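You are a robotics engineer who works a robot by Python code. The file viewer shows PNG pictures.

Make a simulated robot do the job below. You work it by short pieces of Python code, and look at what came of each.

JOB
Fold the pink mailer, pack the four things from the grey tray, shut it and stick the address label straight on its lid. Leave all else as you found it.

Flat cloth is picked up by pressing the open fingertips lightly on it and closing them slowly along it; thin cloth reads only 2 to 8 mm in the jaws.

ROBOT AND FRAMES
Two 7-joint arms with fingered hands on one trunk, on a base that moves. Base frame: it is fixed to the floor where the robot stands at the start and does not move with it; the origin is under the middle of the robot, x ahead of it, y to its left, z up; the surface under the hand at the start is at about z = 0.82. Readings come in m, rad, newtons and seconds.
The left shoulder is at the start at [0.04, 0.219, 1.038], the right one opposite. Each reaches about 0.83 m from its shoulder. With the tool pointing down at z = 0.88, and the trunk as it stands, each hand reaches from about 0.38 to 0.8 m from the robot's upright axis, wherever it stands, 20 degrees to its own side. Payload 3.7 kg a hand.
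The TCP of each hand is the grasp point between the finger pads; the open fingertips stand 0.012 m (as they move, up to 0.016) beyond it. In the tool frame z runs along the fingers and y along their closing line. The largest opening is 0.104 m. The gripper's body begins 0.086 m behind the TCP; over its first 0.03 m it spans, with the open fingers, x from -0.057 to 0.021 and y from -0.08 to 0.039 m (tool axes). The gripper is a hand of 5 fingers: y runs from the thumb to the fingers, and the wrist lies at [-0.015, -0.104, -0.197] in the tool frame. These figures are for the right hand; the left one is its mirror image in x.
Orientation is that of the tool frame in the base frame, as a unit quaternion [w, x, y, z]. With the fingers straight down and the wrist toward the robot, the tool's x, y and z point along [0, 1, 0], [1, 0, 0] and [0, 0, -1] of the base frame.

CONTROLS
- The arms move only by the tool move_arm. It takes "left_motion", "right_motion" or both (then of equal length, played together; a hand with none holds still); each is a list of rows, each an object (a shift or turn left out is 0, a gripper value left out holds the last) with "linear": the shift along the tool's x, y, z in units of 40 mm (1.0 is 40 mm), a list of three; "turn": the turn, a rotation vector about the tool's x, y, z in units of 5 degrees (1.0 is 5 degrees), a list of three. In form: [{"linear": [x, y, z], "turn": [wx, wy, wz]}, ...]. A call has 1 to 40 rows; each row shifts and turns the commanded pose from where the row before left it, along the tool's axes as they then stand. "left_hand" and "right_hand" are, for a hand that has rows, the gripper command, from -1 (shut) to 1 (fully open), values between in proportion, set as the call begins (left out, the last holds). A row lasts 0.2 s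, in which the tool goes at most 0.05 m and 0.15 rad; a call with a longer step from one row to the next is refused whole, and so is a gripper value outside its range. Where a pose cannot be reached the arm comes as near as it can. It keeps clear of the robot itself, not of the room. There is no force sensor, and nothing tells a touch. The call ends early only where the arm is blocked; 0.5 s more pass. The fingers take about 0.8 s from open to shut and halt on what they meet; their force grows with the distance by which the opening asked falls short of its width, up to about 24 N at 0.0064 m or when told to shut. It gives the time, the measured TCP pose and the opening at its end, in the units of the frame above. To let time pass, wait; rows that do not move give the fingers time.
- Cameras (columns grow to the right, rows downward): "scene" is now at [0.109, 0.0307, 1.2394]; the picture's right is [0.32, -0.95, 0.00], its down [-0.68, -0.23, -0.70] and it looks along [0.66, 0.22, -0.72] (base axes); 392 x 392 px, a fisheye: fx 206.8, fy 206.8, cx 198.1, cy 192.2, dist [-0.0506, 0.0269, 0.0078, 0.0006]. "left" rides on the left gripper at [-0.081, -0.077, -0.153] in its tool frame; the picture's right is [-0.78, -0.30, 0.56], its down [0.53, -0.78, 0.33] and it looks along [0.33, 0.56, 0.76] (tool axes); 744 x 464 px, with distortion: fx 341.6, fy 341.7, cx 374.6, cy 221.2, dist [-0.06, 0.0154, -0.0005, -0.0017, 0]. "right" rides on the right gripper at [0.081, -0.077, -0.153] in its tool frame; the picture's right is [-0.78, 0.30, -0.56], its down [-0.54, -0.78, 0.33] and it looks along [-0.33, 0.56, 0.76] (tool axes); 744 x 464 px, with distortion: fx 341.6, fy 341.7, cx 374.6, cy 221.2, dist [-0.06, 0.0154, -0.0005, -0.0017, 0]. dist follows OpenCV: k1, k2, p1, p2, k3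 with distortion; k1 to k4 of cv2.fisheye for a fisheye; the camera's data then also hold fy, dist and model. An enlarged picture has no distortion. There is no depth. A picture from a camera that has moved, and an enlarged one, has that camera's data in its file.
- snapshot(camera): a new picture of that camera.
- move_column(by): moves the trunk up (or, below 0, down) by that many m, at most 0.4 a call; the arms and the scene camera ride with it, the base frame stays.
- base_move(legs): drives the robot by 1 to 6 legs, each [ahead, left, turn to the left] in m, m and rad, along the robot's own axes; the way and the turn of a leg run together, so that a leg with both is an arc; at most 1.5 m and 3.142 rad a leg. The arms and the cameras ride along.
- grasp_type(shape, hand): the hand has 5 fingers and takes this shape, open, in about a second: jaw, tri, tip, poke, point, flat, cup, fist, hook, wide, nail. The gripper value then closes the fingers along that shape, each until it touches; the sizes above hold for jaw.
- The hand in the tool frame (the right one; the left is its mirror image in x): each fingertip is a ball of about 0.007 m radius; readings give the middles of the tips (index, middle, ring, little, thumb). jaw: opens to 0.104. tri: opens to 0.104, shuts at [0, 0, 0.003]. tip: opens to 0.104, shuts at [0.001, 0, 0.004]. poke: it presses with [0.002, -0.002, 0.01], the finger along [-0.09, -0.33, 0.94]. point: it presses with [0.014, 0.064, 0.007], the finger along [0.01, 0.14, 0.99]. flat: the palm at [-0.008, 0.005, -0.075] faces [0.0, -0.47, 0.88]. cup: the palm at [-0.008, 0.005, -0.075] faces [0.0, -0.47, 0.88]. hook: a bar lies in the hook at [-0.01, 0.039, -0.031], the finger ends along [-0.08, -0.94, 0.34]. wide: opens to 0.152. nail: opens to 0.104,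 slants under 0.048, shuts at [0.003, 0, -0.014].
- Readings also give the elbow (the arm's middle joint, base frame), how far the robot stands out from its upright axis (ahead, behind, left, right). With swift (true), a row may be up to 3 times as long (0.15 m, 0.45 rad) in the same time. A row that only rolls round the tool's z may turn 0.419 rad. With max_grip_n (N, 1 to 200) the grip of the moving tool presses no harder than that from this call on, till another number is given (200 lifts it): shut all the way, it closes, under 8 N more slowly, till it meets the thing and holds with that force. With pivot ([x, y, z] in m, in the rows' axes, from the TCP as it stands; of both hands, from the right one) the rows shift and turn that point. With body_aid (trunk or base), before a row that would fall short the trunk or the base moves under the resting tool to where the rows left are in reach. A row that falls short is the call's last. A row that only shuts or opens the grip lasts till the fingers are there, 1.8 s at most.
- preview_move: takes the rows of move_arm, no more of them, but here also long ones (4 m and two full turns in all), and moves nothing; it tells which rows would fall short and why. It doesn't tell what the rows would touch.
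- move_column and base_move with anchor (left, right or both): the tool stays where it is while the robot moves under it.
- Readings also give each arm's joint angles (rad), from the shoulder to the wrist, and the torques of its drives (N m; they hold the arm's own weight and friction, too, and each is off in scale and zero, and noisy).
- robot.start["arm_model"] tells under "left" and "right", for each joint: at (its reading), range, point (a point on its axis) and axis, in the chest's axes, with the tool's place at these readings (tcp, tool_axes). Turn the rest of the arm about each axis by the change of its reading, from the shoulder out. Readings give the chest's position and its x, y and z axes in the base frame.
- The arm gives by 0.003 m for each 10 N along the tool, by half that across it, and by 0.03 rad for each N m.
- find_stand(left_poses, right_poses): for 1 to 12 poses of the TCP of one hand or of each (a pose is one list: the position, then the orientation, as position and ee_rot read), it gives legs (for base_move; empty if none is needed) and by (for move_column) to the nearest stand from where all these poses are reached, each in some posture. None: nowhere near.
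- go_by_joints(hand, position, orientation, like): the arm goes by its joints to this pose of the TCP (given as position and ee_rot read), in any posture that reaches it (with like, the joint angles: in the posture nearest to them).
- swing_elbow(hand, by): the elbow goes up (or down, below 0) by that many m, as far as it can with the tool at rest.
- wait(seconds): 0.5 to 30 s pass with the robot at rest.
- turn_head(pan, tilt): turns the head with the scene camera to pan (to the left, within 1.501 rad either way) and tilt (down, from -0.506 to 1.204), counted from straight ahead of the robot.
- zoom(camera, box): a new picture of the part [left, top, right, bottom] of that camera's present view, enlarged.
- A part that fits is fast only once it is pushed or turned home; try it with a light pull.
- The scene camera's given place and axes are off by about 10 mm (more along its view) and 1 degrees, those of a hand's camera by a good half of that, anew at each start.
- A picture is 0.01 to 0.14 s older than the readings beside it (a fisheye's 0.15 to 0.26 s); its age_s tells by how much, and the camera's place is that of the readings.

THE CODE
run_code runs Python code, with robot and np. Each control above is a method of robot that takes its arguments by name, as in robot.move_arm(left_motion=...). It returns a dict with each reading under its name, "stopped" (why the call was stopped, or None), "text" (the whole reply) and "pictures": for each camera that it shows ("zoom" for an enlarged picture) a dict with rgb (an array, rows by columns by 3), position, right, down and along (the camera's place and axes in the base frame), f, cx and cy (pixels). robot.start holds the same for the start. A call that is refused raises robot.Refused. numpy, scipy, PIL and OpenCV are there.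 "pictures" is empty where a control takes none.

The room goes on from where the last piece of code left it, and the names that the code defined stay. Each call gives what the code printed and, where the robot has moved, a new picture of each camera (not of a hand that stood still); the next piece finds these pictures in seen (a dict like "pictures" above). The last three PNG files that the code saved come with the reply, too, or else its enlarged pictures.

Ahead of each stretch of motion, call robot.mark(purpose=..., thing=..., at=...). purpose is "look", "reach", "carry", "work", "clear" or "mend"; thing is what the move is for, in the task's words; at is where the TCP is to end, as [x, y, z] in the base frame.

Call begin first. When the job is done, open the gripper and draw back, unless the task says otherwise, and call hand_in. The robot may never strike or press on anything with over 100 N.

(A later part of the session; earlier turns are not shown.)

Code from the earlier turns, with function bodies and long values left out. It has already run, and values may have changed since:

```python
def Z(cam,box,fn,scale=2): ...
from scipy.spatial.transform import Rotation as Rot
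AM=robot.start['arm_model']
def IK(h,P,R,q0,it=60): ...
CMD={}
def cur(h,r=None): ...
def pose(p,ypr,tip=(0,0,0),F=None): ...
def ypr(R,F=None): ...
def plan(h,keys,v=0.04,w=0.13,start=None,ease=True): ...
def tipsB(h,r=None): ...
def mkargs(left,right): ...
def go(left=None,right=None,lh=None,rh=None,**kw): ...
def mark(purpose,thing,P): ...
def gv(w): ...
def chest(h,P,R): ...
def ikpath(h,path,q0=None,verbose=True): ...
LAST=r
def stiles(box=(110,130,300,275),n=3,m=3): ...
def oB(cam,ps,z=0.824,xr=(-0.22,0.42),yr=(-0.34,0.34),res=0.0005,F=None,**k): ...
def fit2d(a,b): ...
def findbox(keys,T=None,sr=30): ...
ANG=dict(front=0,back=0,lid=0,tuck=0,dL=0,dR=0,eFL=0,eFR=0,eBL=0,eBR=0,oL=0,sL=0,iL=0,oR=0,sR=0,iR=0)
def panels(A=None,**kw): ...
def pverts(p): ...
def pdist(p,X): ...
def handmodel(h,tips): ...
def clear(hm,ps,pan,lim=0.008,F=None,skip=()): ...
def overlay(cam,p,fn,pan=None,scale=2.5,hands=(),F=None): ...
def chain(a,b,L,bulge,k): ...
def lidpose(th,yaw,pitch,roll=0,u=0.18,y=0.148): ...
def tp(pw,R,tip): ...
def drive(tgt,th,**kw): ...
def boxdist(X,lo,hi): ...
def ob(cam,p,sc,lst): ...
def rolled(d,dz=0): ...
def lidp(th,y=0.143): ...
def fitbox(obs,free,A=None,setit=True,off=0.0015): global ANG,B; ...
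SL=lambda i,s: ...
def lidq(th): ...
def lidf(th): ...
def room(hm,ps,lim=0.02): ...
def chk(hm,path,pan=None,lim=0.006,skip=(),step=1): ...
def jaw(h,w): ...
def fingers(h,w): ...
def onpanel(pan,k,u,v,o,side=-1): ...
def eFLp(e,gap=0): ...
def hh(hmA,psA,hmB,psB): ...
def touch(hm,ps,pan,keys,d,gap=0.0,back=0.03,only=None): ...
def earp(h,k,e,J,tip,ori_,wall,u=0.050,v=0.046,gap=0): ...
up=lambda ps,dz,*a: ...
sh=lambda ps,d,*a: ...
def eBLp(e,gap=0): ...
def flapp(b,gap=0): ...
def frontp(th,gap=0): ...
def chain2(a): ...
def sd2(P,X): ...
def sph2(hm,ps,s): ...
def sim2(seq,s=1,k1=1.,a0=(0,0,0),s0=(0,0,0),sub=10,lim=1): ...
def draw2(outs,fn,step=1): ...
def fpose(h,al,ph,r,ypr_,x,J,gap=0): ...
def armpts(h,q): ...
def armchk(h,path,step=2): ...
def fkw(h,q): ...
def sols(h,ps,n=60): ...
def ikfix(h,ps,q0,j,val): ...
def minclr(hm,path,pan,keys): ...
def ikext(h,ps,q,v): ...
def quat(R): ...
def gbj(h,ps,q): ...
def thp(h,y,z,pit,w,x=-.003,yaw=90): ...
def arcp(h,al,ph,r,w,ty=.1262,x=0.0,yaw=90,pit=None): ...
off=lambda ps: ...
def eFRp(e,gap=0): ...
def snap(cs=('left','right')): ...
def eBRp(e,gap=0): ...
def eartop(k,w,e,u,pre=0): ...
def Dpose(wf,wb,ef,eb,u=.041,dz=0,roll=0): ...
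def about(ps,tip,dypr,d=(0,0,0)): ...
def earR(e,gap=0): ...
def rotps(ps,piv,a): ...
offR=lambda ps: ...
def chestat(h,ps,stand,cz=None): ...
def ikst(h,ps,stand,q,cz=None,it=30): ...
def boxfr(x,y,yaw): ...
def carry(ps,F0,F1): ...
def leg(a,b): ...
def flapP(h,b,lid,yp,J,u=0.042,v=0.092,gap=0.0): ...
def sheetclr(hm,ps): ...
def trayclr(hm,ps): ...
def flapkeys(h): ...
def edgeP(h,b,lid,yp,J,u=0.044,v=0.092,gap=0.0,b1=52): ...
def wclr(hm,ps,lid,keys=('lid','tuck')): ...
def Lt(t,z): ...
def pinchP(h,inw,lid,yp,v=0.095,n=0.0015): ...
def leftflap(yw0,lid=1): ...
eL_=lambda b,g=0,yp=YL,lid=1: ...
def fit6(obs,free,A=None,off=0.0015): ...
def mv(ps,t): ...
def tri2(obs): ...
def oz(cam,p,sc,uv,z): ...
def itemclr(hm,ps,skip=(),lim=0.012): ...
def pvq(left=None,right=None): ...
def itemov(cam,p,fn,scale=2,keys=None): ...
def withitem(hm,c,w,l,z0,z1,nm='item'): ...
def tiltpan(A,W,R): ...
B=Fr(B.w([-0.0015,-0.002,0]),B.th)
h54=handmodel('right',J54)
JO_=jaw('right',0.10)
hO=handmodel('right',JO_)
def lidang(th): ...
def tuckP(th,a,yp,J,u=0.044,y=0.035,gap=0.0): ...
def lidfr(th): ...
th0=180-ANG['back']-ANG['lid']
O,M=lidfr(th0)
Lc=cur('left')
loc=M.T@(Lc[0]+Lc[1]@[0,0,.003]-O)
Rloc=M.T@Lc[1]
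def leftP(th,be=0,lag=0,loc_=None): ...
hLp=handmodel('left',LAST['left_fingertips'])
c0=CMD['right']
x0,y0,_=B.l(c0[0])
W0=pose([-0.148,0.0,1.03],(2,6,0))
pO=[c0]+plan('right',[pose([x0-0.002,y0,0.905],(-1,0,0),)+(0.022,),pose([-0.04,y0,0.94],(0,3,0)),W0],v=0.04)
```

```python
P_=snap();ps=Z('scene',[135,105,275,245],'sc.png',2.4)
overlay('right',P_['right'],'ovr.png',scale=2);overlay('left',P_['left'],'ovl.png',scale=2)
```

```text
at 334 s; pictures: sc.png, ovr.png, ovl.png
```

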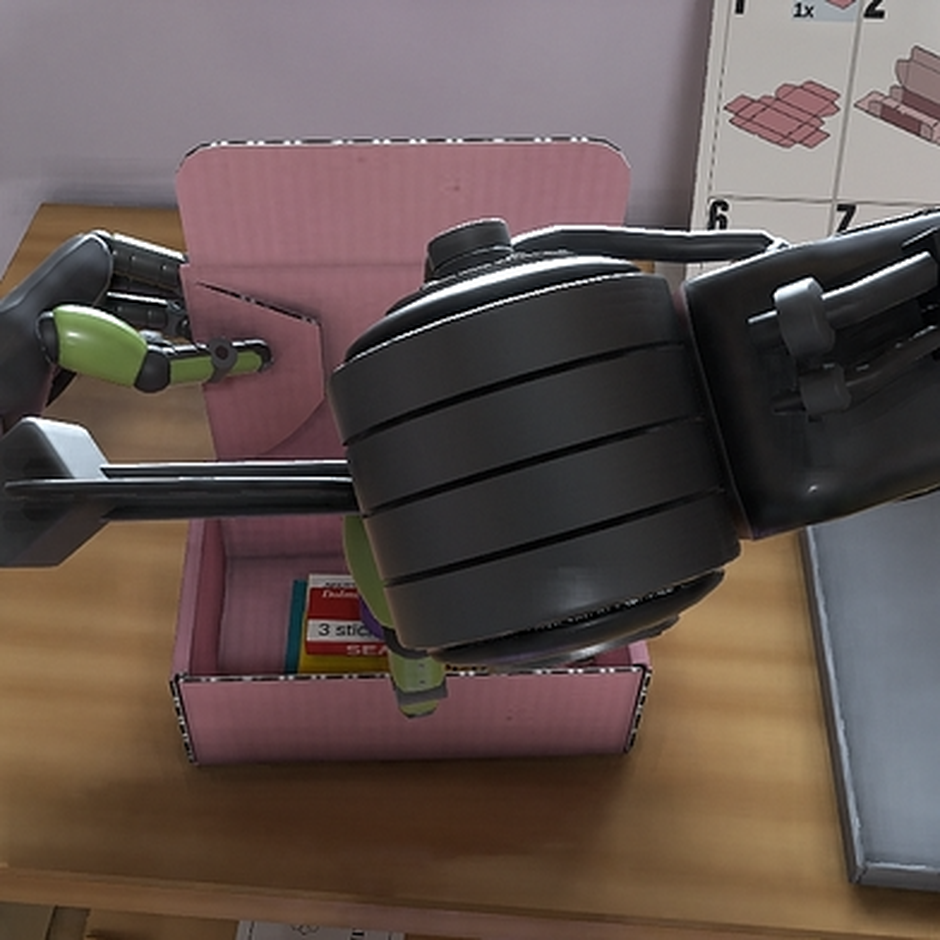

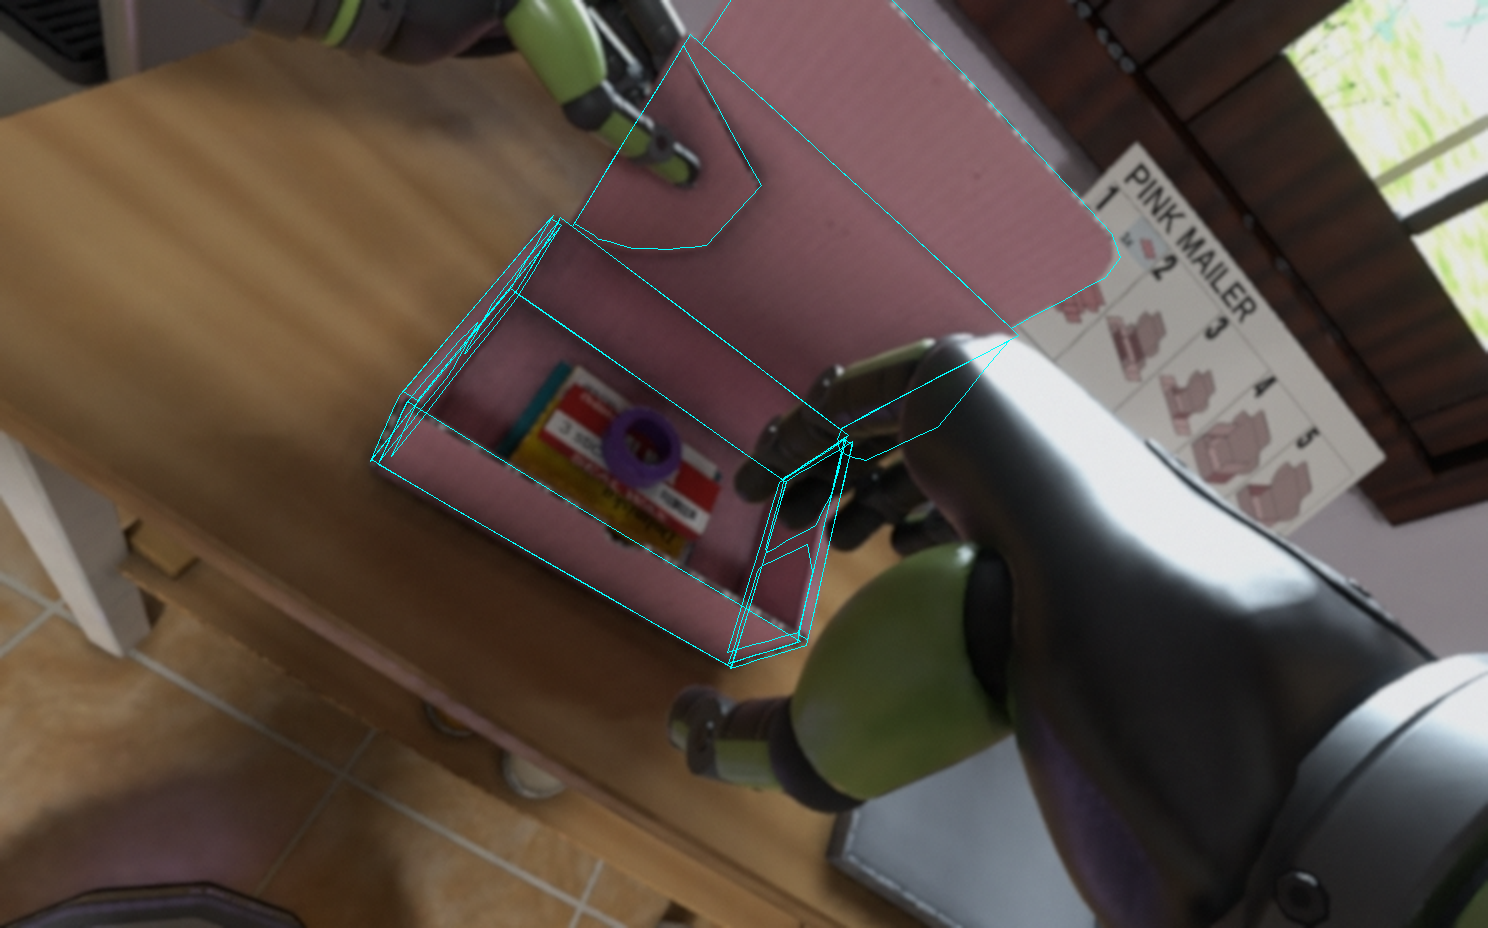

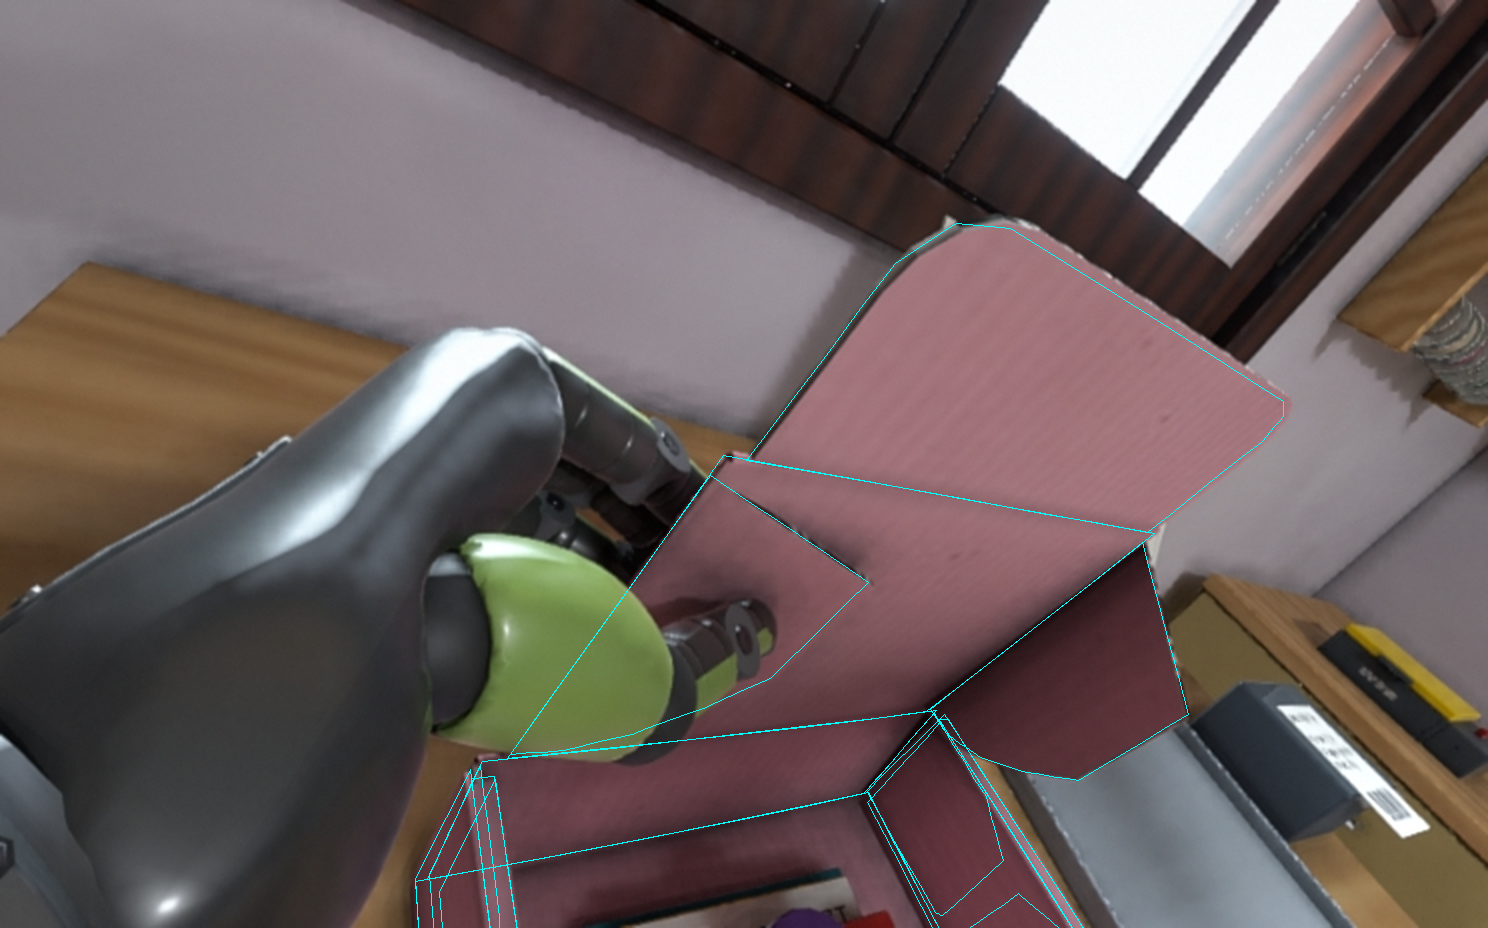

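```python
e0=Lc[0]-CMD['left'][0];e1=B.R@np.array([-0.002,0.001,0.002])
def leftC(th):
    f=(th0-th)/(th0-24);k=leftP(th,-15*f,11*f);return(k[0]-(e0+(e1-e0)*f),k[1])
n=8;wt=np.ones(n);wt[0]=wt[-1]=.5;ts=np.cumsum(wt)/wt.sum()
Lp=[leftC(th0+(37-th0)*t) for t in ts];Lall=Lp+[leftC(t) for t in(32,28,24)]
q=ikpath('left',Lall);print(np.round(B.l(armpts('left',q))[[3,5]],3),room(hLp,Lall[-1],0.06),pvq(left=Lall))
print(clear(hLp,leftP(24,-15,11),panels(lid=lidang(24),tuck=105),0.006),[hh(hLp,k,h54,cur('right')) for k in Lp[-3:]])
mark('work','lid of the mailer',Lp[-1][0])
go(left=Lp)
```

```text
left 0.80(j7) 1.02(j7) 1.03(j4) 1.04(j4) 1.05(j4) 1.07(j4) 1.09(j4) 1.10(j4) 1.13(j4) 1.15(j2) 1.13(j2)
[[-0.336  0.415  1.002]
 [-0.092  0.284  0.905]]  wrist/table:32 every row is in reach
middle/lid:-6 index/lid:-6 ring/lid:-6 ring/dL:-3 middle/dL:-2 little/lid:-2 little/dL:-1 ['thumbM/index:139', 'index/index:136', 'index/index:135']
t 335.8 stopped None
  left [-0.0077  0.0754  0.953 ] [-14.6  49.6 -59. ] w 0.006 jaw err mm [-4.3  0.   5.4] rot [-0.4 -0.4  0.1] 
    q [0.485, 0.639, -0.698, 1.422, -0.328, 0.637, 1.744] tq [8.3, 7.0, 4.23, 2.42, -0.07, -0.27, -0.28]
at 336 s; pictures: scene, left
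```

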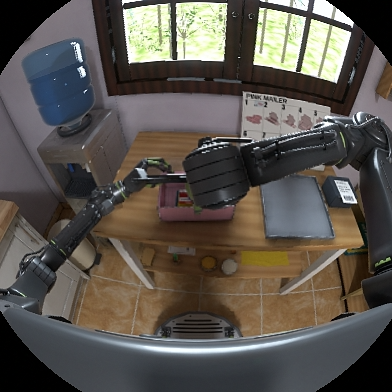

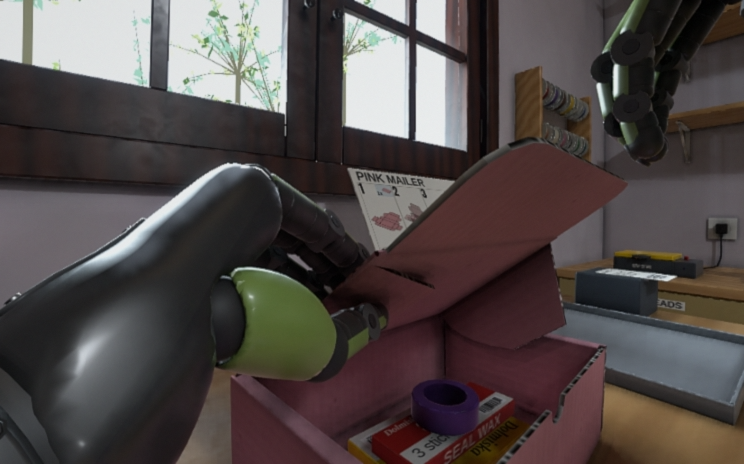

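```python
P_=snap();ps=Z('scene',[135,125,275,245],'sc.png',2)
ANG['lid']=lidang(37)
overlay('right',P_['right'],'ovr.png',scale=2);overlay('left',P_['left'],'ovl.png',scale=2)
```

```text
at 336 s; pictures: sc.png, ovr.png, ovl.png
```

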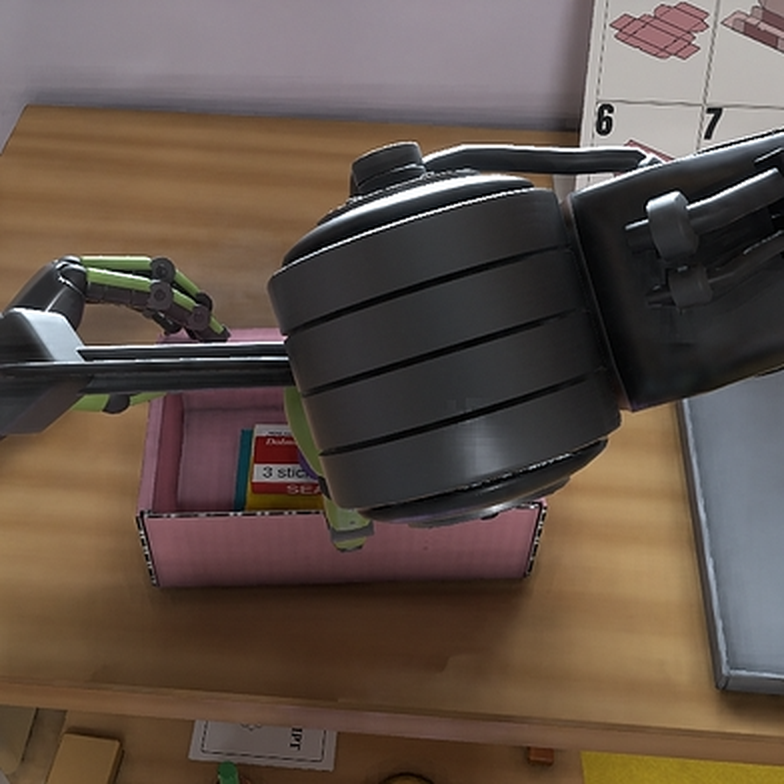

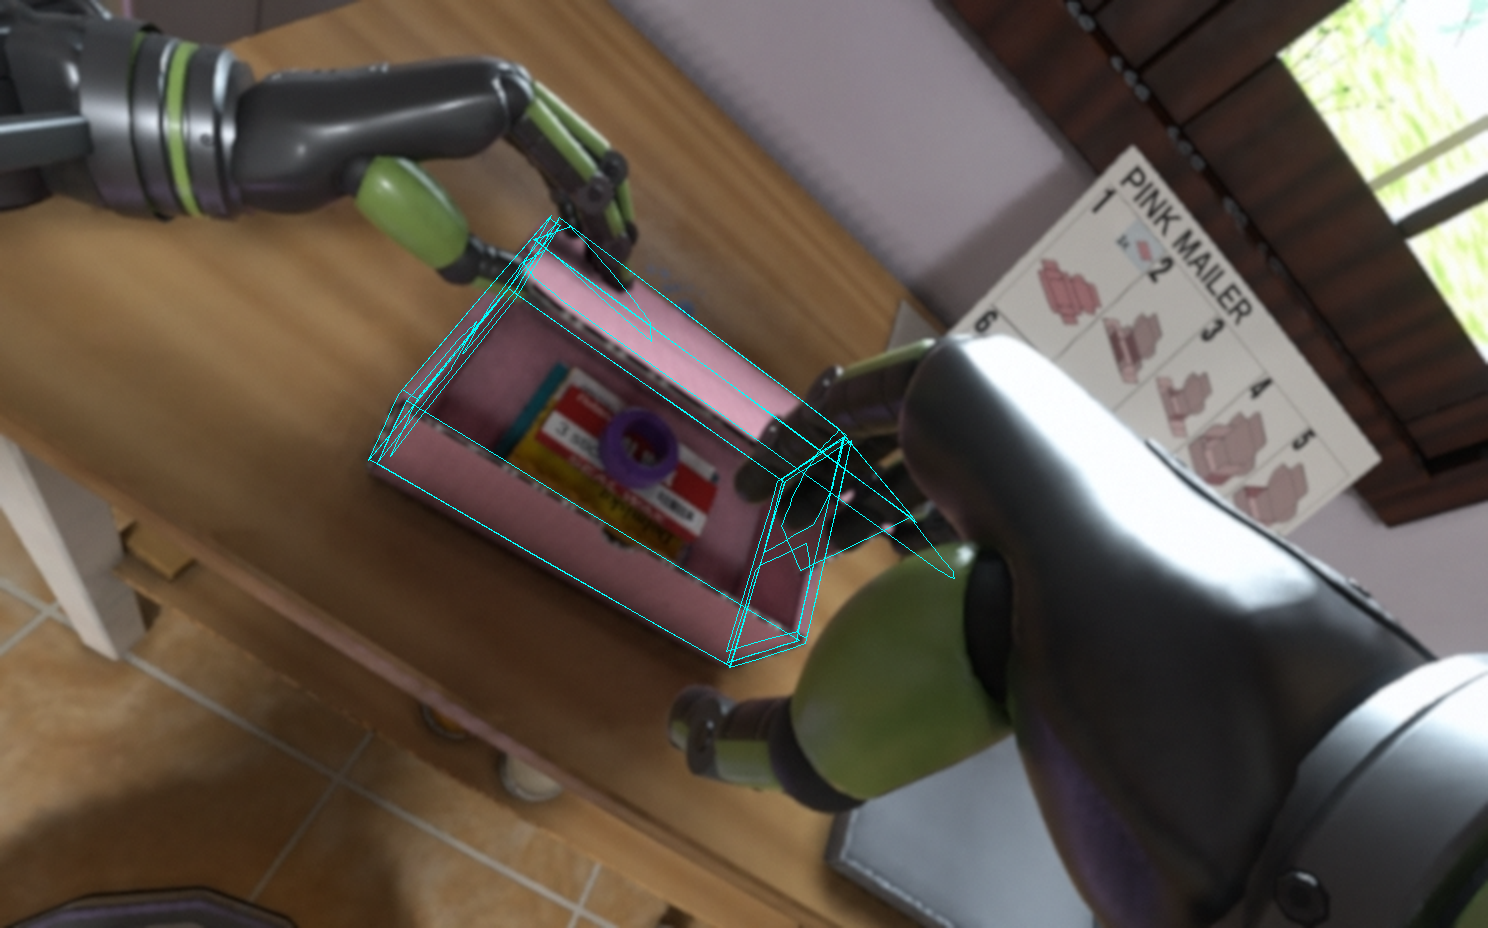

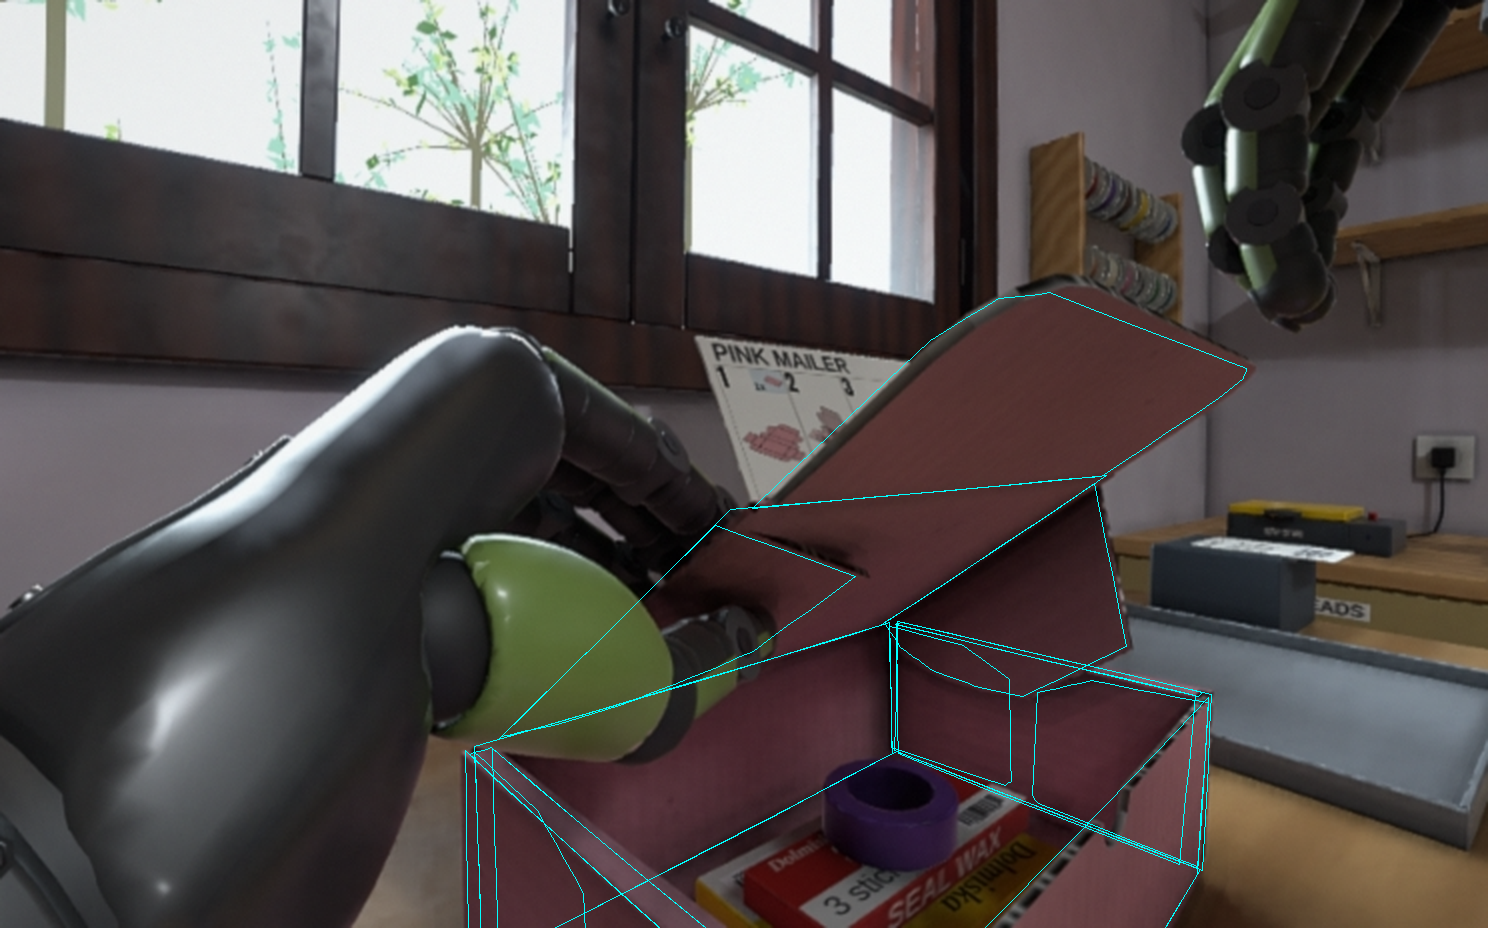

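```python
import inspect
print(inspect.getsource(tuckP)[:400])
print(JO_, ANG)
S=snap(('scene','left','right'))
overlay('scene',S['scene'],'a.png',scale=3)
overlay('left',S['left'],'b.png',scale=2)
overlay('right',S['right'],'c.png',scale=2)
print(B.l(CMD['right'][0]),ypr(CMD['right'][1]))
```

```text
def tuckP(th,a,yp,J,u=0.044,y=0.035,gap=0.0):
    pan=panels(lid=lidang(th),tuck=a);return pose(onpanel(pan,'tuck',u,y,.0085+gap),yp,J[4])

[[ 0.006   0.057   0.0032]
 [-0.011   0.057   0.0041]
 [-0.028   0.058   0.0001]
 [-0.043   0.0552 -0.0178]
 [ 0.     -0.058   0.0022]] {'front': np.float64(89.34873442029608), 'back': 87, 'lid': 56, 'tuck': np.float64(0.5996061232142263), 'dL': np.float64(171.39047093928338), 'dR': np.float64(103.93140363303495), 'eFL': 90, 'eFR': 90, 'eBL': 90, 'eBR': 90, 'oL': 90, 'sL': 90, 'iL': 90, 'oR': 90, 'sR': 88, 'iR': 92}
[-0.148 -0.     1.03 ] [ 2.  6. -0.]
at 336 s; pictures: a.png, b.png, c.png
```

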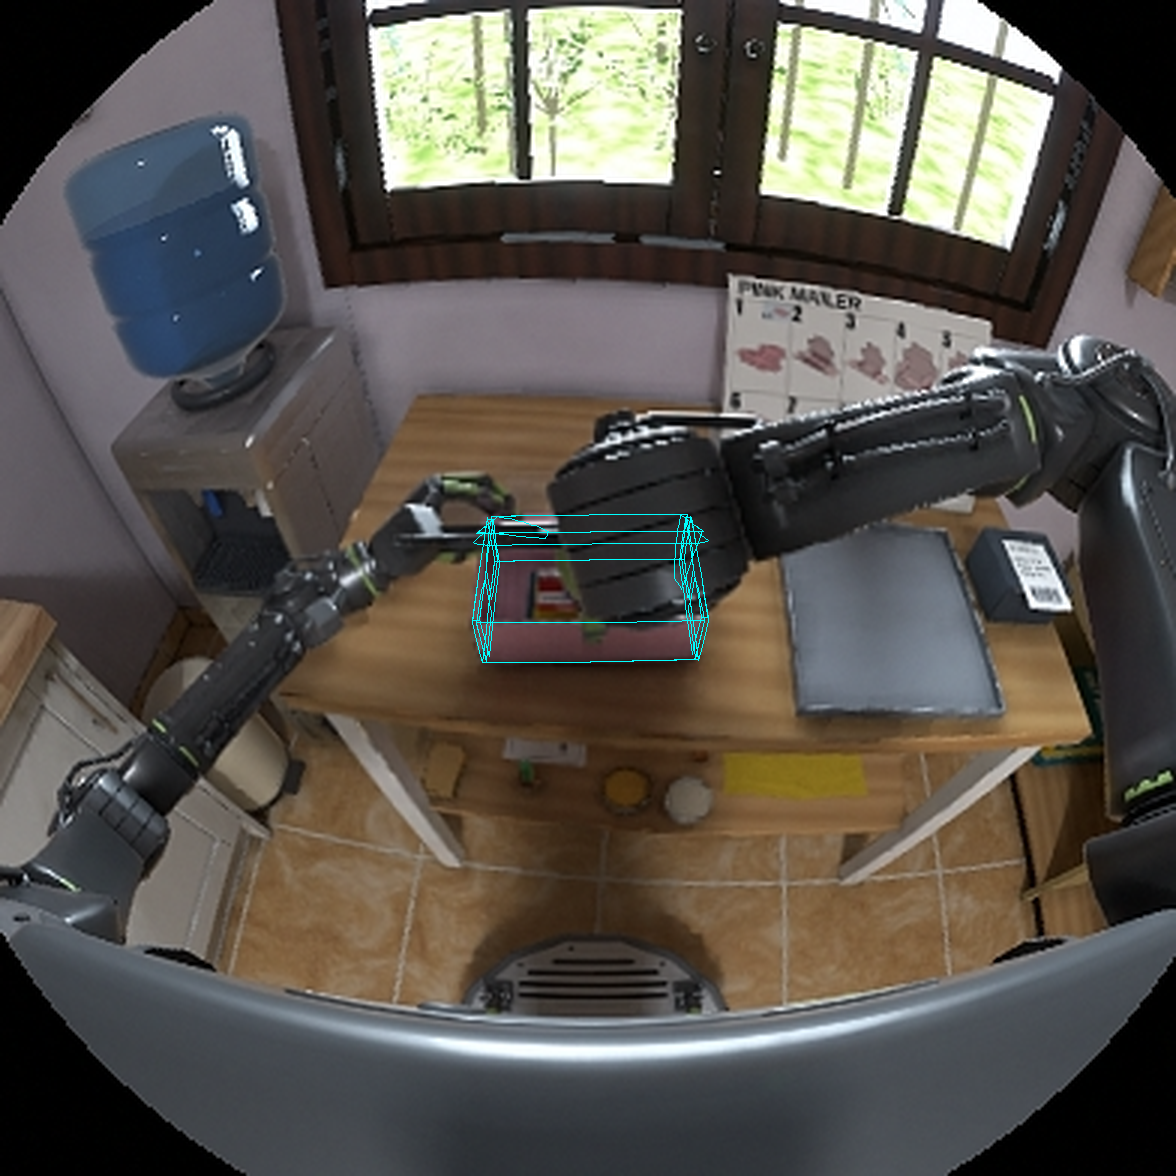

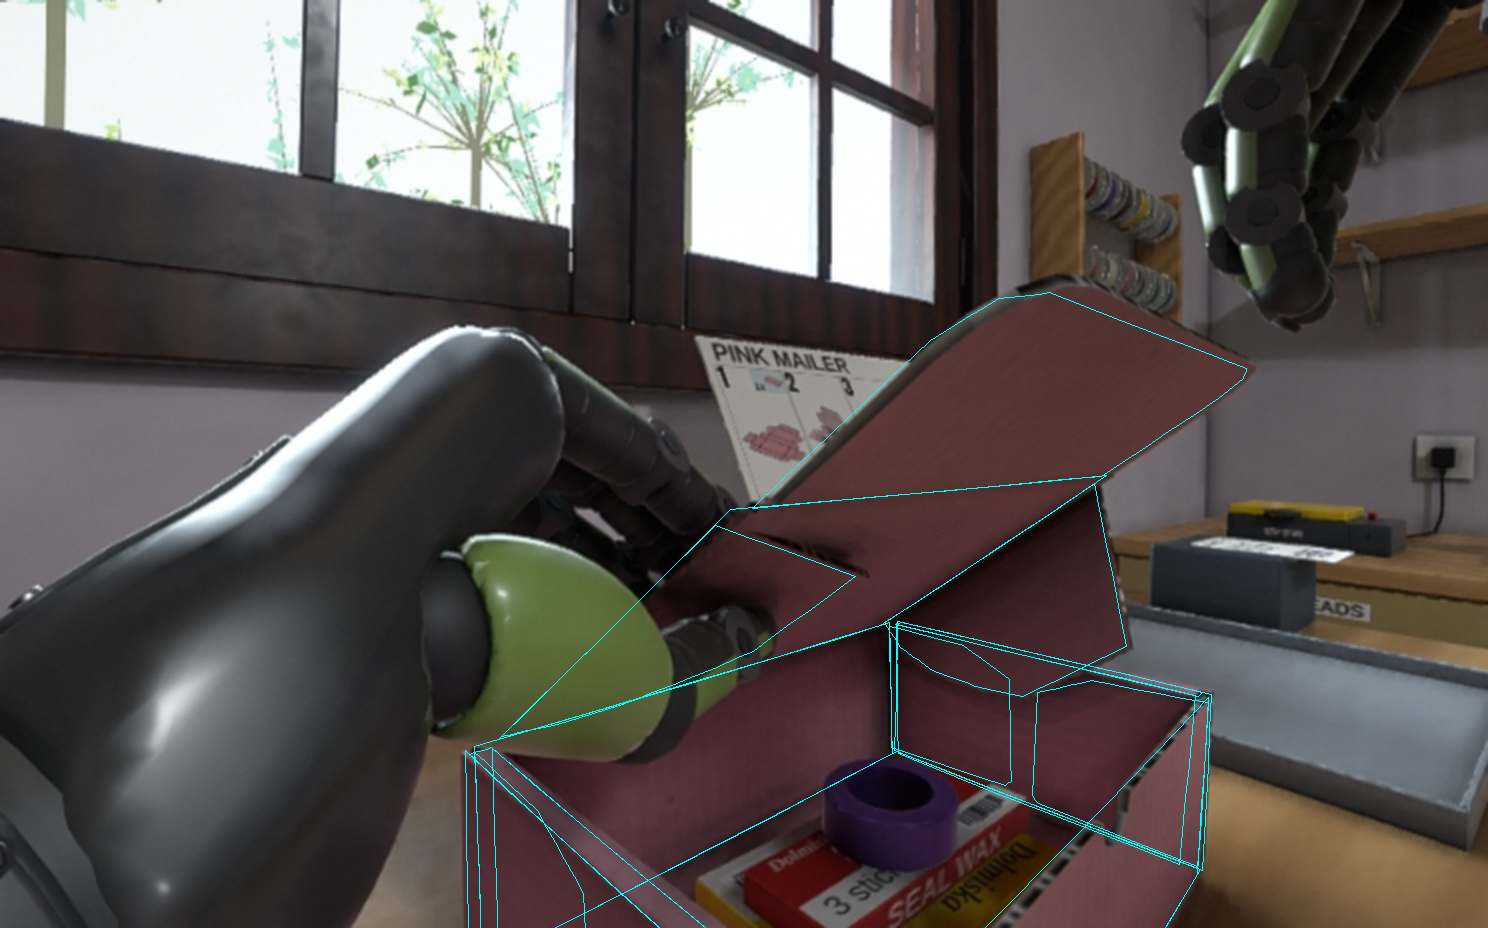

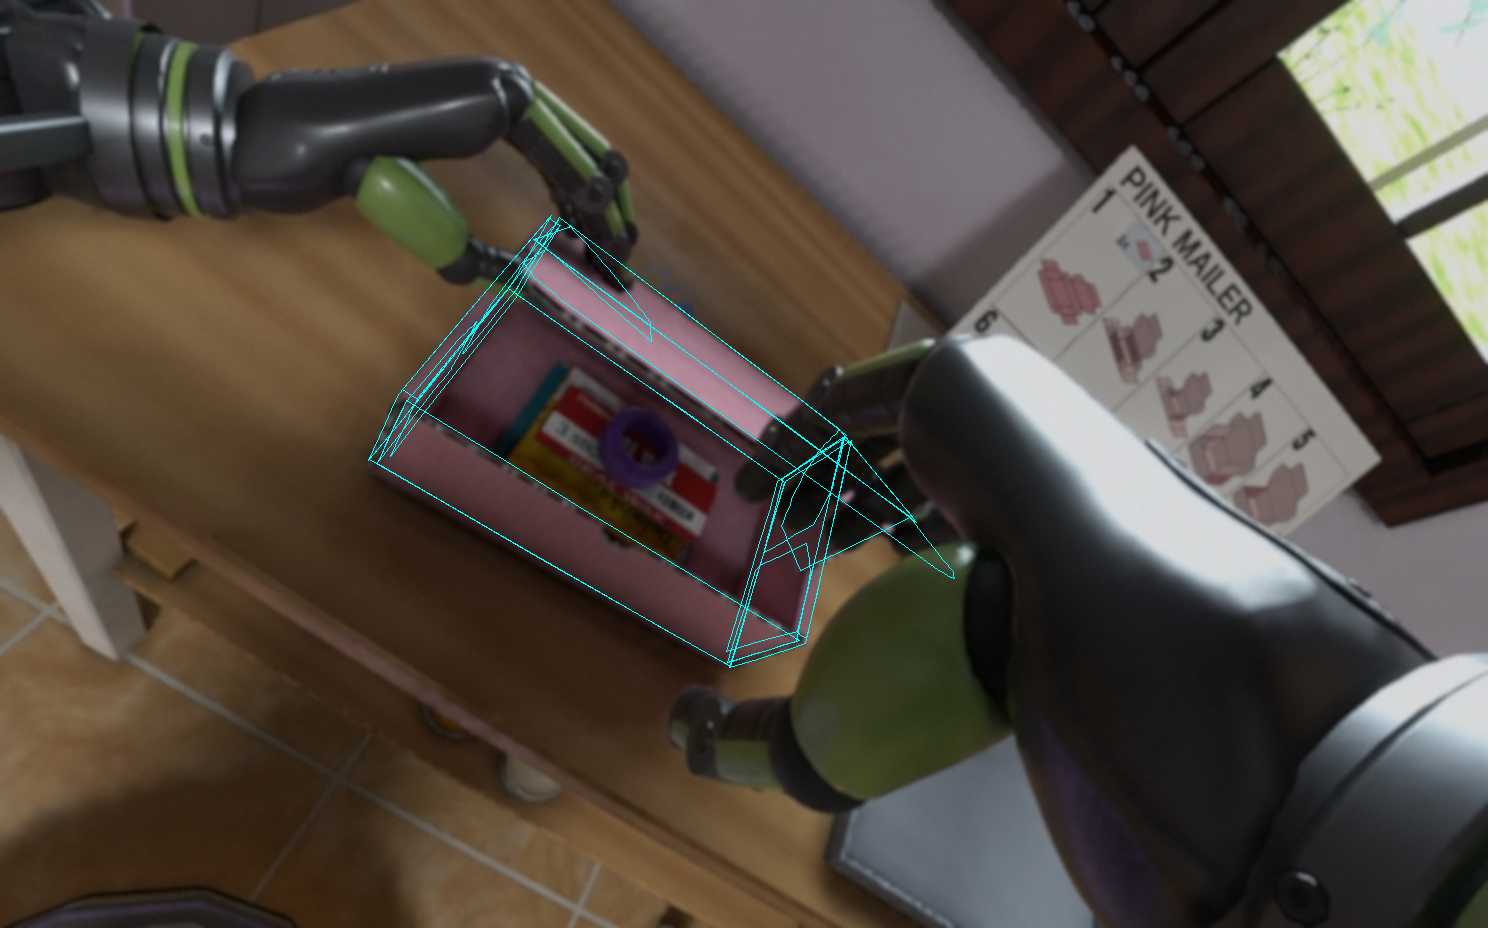

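```python
def hh_(hmA,psA,hmB,psB):
    XA=psA[0]+hmA[0]@psA[1].T;XB=psB[0]+hmB[0]@psB[1].T
    D=np.linalg.norm(XA[:,None]-XB[None],axis=2)-hmA[1][:,None]-hmB[1][None]
    i,j=np.unravel_index(D.argmin(),D.shape);return '%s/%s %.0f'%(hmA[2][i],hmB[2][j],D[i,j]*1000)
seq=[(37,0,(2,8,3),0.012),(36,0,(2,8,3),0),(35,35,(2,10,3),0),(33,70,(2,14,3),0),(30,95,(2,18,3),0),(27,105,(2,20,3),0),(24,105,(2,20,3),0)]
for th,a,yp,g in seq:
    k=tuckP(th,a,yp,JO_,gap=g);pan=panels(lid=lidang(th),tuck=a)
    tip=onpanel(pan,'tuck',.067,0,0)
    print(th,a,B.l(k[0]).round(3),'thumb',B.l(k[0]+k[1]@JO_[4]).round(3),'idx',B.l(k[0]+k[1]@JO_[0]).round(3),'tip',tip.round(3),clear(hO,k,pan,lim=0.015),'|',hh_(hO,k,hLp,leftC(th)))
```

```text
37 0 [-0.002  0.037  1.034] thumb [-0.059  0.035  1.023] idx [0.054 0.045 1.039] tip [-0.09   0.     1.021] thumb/tuck:12 | index/middleP 72
36 0 [-0.011  0.037  1.021] thumb [-0.069  0.035  1.011] idx [0.045 0.045 1.027] tip [-0.092  0.     1.018] thumb/tuck:-0 | index/middleM 62
35 35 [-0.027  0.037  0.997] thumb [-0.083  0.035  0.985] idx [0.03  0.045 1.004] tip [-0.106  0.     0.976] thumb/tuck:-0 | index/indexM 42
33 70 [-0.027  0.037  0.969] thumb [-0.082  0.035  0.953] idx [0.029 0.045 0.98 ] tip [-0.096  0.     0.932] thumb/tuck:-0 thumbM/tuck:13 | index/middleM 30
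30 95 [-0.018  0.037  0.95 ] thumb [-0.072  0.035  0.93 ] idx [0.037 0.045 0.965] tip [-0.074  0.     0.905] thumb/tuck:-0 thumbM/tuck:6 thumbM/lid:15 | index/middleM 30
27 105 [-0.013  0.037  0.94 ] thumb [-0.067  0.035  0.918] idx [0.041 0.045 0.957] tip [-0.064  0.     0.894] thumb/tuck:-0 thumbM/tuck:2 thumbM/lid:7 thumbP/lid:8 thumbP/tuck:8 | indexM/middleM 30
24 105 [-0.014  0.037  0.932] thumb [-0.068  0.035  0.91 ] idx [0.04  0.045 0.949] tip [-0.063  0.     0.886] thumb/tuck:-0 thumbM/tuck:1 thumbM/lid:5 thumbP/lid:6 thumbP/tuck:6 thumb/front:9 | indexM/middleM 29
at 336 s; pictures: none, as the robot has not moved
```

```python
pan=panels()
for w in (0.054,0.07,0.085,0.10):
    print(w,clear(handmodel('right',jaw('right',w)),cur('right'),pan,lim=0.03))
k1=tuckP(37,0,(2,8,3),JO_,gap=0.008)
ka=pose((-0.125,0.008,1.06),(2,7,1));kb=pose((-0.04,0.03,1.062),(2,8,3))
pth=plan('right',[ka,kb,k1],v=0.04)
for p in pth: print(B.l(p[0]).round(3),clear(hO,p,pan,lim=0.03),hh_(hO,p,hLp,cur('left')))
print(pvq(right=pth))
```

```text
0.054 middle/tuck:16 ring/tuck:17 index/tuck:17 middleM/tuck:19 indexM/tuck:23 ringM/tuck:25 little/tuck:25
0.07 middle/tuck:9 index/tuck:10 ring/tuck:11 middleM/tuck:18 indexM/tuck:22 little/tuck:23 ringM/tuck:24
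0.085 middle/tuck:4 index/tuck:6 ring/tuck:7 middleM/tuck:19 indexM/tuck:22 little/tuck:22 ringM/tuck:24
0.1 middle/tuck:3 index/tuck:4 ring/tuck:7 middleM/tuck:21 indexM/tuck:21 ringM/tuck:24 little/tuck:25
[-0.139  0.003  1.048] middle/tuck:23 index/tuck:24 ring/tuck:27 index/indexM 116
[-0.114  0.011  1.061]  index/indexM 107
[-0.079  0.021  1.062]  index/indexM 91
[-0.044  0.029  1.062] thumb/tuck:25 index/indexP 84
[-0.016  0.035  1.046] thumb/tuck:14 index/middleP 76
[-0.005  0.037  1.03 ] thumb/tuck:8 thumbM/tuck:25 index/middleM 68
every row is in reach
at 336 s; pictures: scene
```

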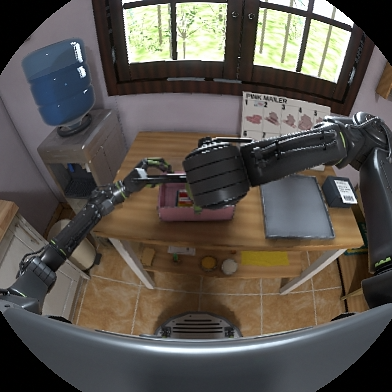

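```python
mark('reach','pink mailer tuck flap',k1[0])
r=go(right=pth,rh=gv(0.10),max_grip_n=20)
print(tipsB('right').round(4))
print(B.l(cur('left')[0]))
```

```text
t 337.4 stopped None
  right [-0.0042  0.039   1.0308] [2.2 7.9 3. ] w 0.0972 jaw err mm [0.4 2.2 0.4] rot [-0.   0.1  0.2] 
    q [1.669, 0.236, -1.625, 1.689, 0.883, -1.377, 1.504] tq [15.2, 0.71, 7.5, -0.18, -0.77, 0.29, 0.2]
[[ 0.0522  0.0473  1.0366]
 [ 0.0534  0.0304  1.0343]
 [ 0.0533  0.0129  1.0365]
 [ 0.0501 -0.0028  1.0544]
 [-0.0609  0.0362  1.021 ]]
[-0.007   0.0773  0.9522]
at 337 s; pictures: scene, right
```

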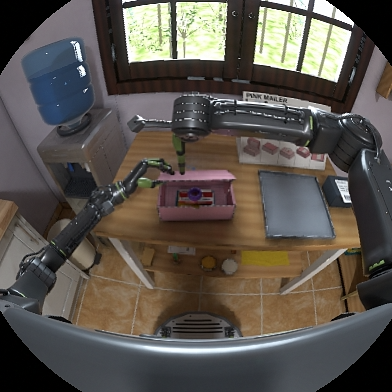

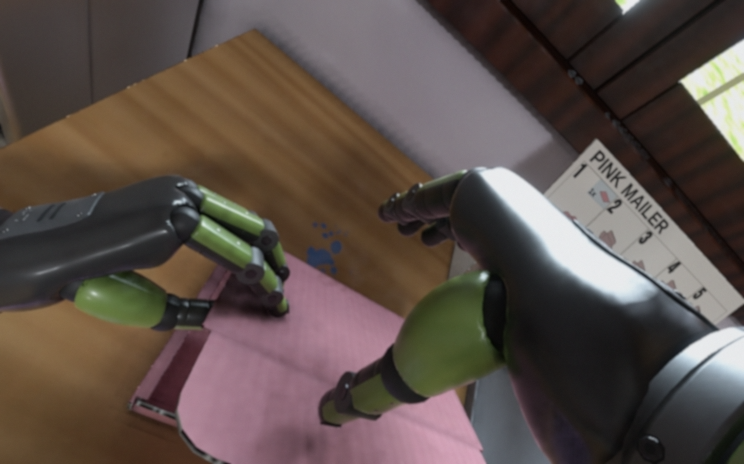

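```python
def ypa(a): return (2,8+12*a/105,3)
st=[(36.6,0),(36,13),(35.5,26),(35,39),(34.5,52),(34,65)]
Rr=[tuckP(th,a,ypa(a),JO_) for th,a in st];Ll=[leftC(th) for th,a in st]
print(pvq(left=Ll,right=Rr))
mark('work','pink mailer tuck flap',Rr[-1][0])
r=go(left=Ll,right=Rr)
print(tipsB('right').round(4))
```

```text
every row is in reach
t 339.1 stopped None
  left [-0.009   0.078   0.9443] [-16.7  51.8 -56.4] w 0.0032 jaw err mm [-2.7  2.5  0.9] rot [-0.1 -0.5  0.4] 
    q [0.469, 0.627, -0.684, 1.407, -0.337, 0.668, 1.688] tq [13.7, 4.59, 8.38, 6.71, 1.98, 1.06, 0.32]
  right [-0.0285  0.0383  0.9802] [ 2.  14.7  3.4] w 0.0953 jaw err mm [-0.9  1.5  3.7] rot [0.4 0.8 0.1] 
    q [1.562, 0.251, -1.73, 1.852, 0.599, -1.415, 1.717] tq [11.92, 1.53, 4.69, 0.52, -0.38, -0.15, -0.05]
[[ 0.0268  0.0464  0.9927]
 [ 0.0283  0.0295  0.9904]
 [ 0.0279  0.0119  0.9923]
 [ 0.0226 -0.004   1.0095]
 [-0.0877  0.0376  0.9641]]
at 339 s; pictures: scene, right, left
```

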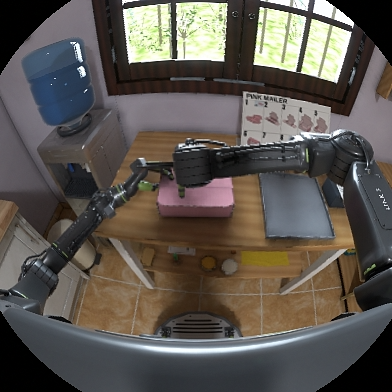

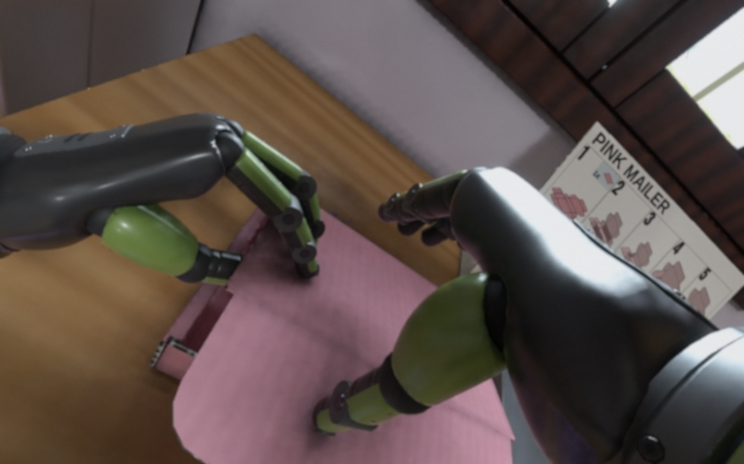

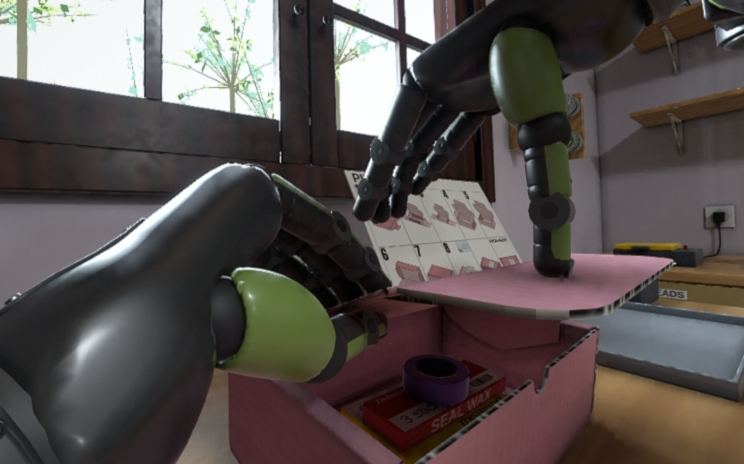

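```python
ANG['lid']=lidang(34);ANG['tuck']=65
S=snap(('scene','left','right'))
overlay('left',S['left'],'b.png',scale=2)
overlay('right',S['right'],'c.png',scale=2)
p=Z('scene',[135,145,255,235],'a.png',1);overlay('scene',p,'a.png',scale=2)
```

```text
at 340 s; pictures: b.png, c.png, a.png
```

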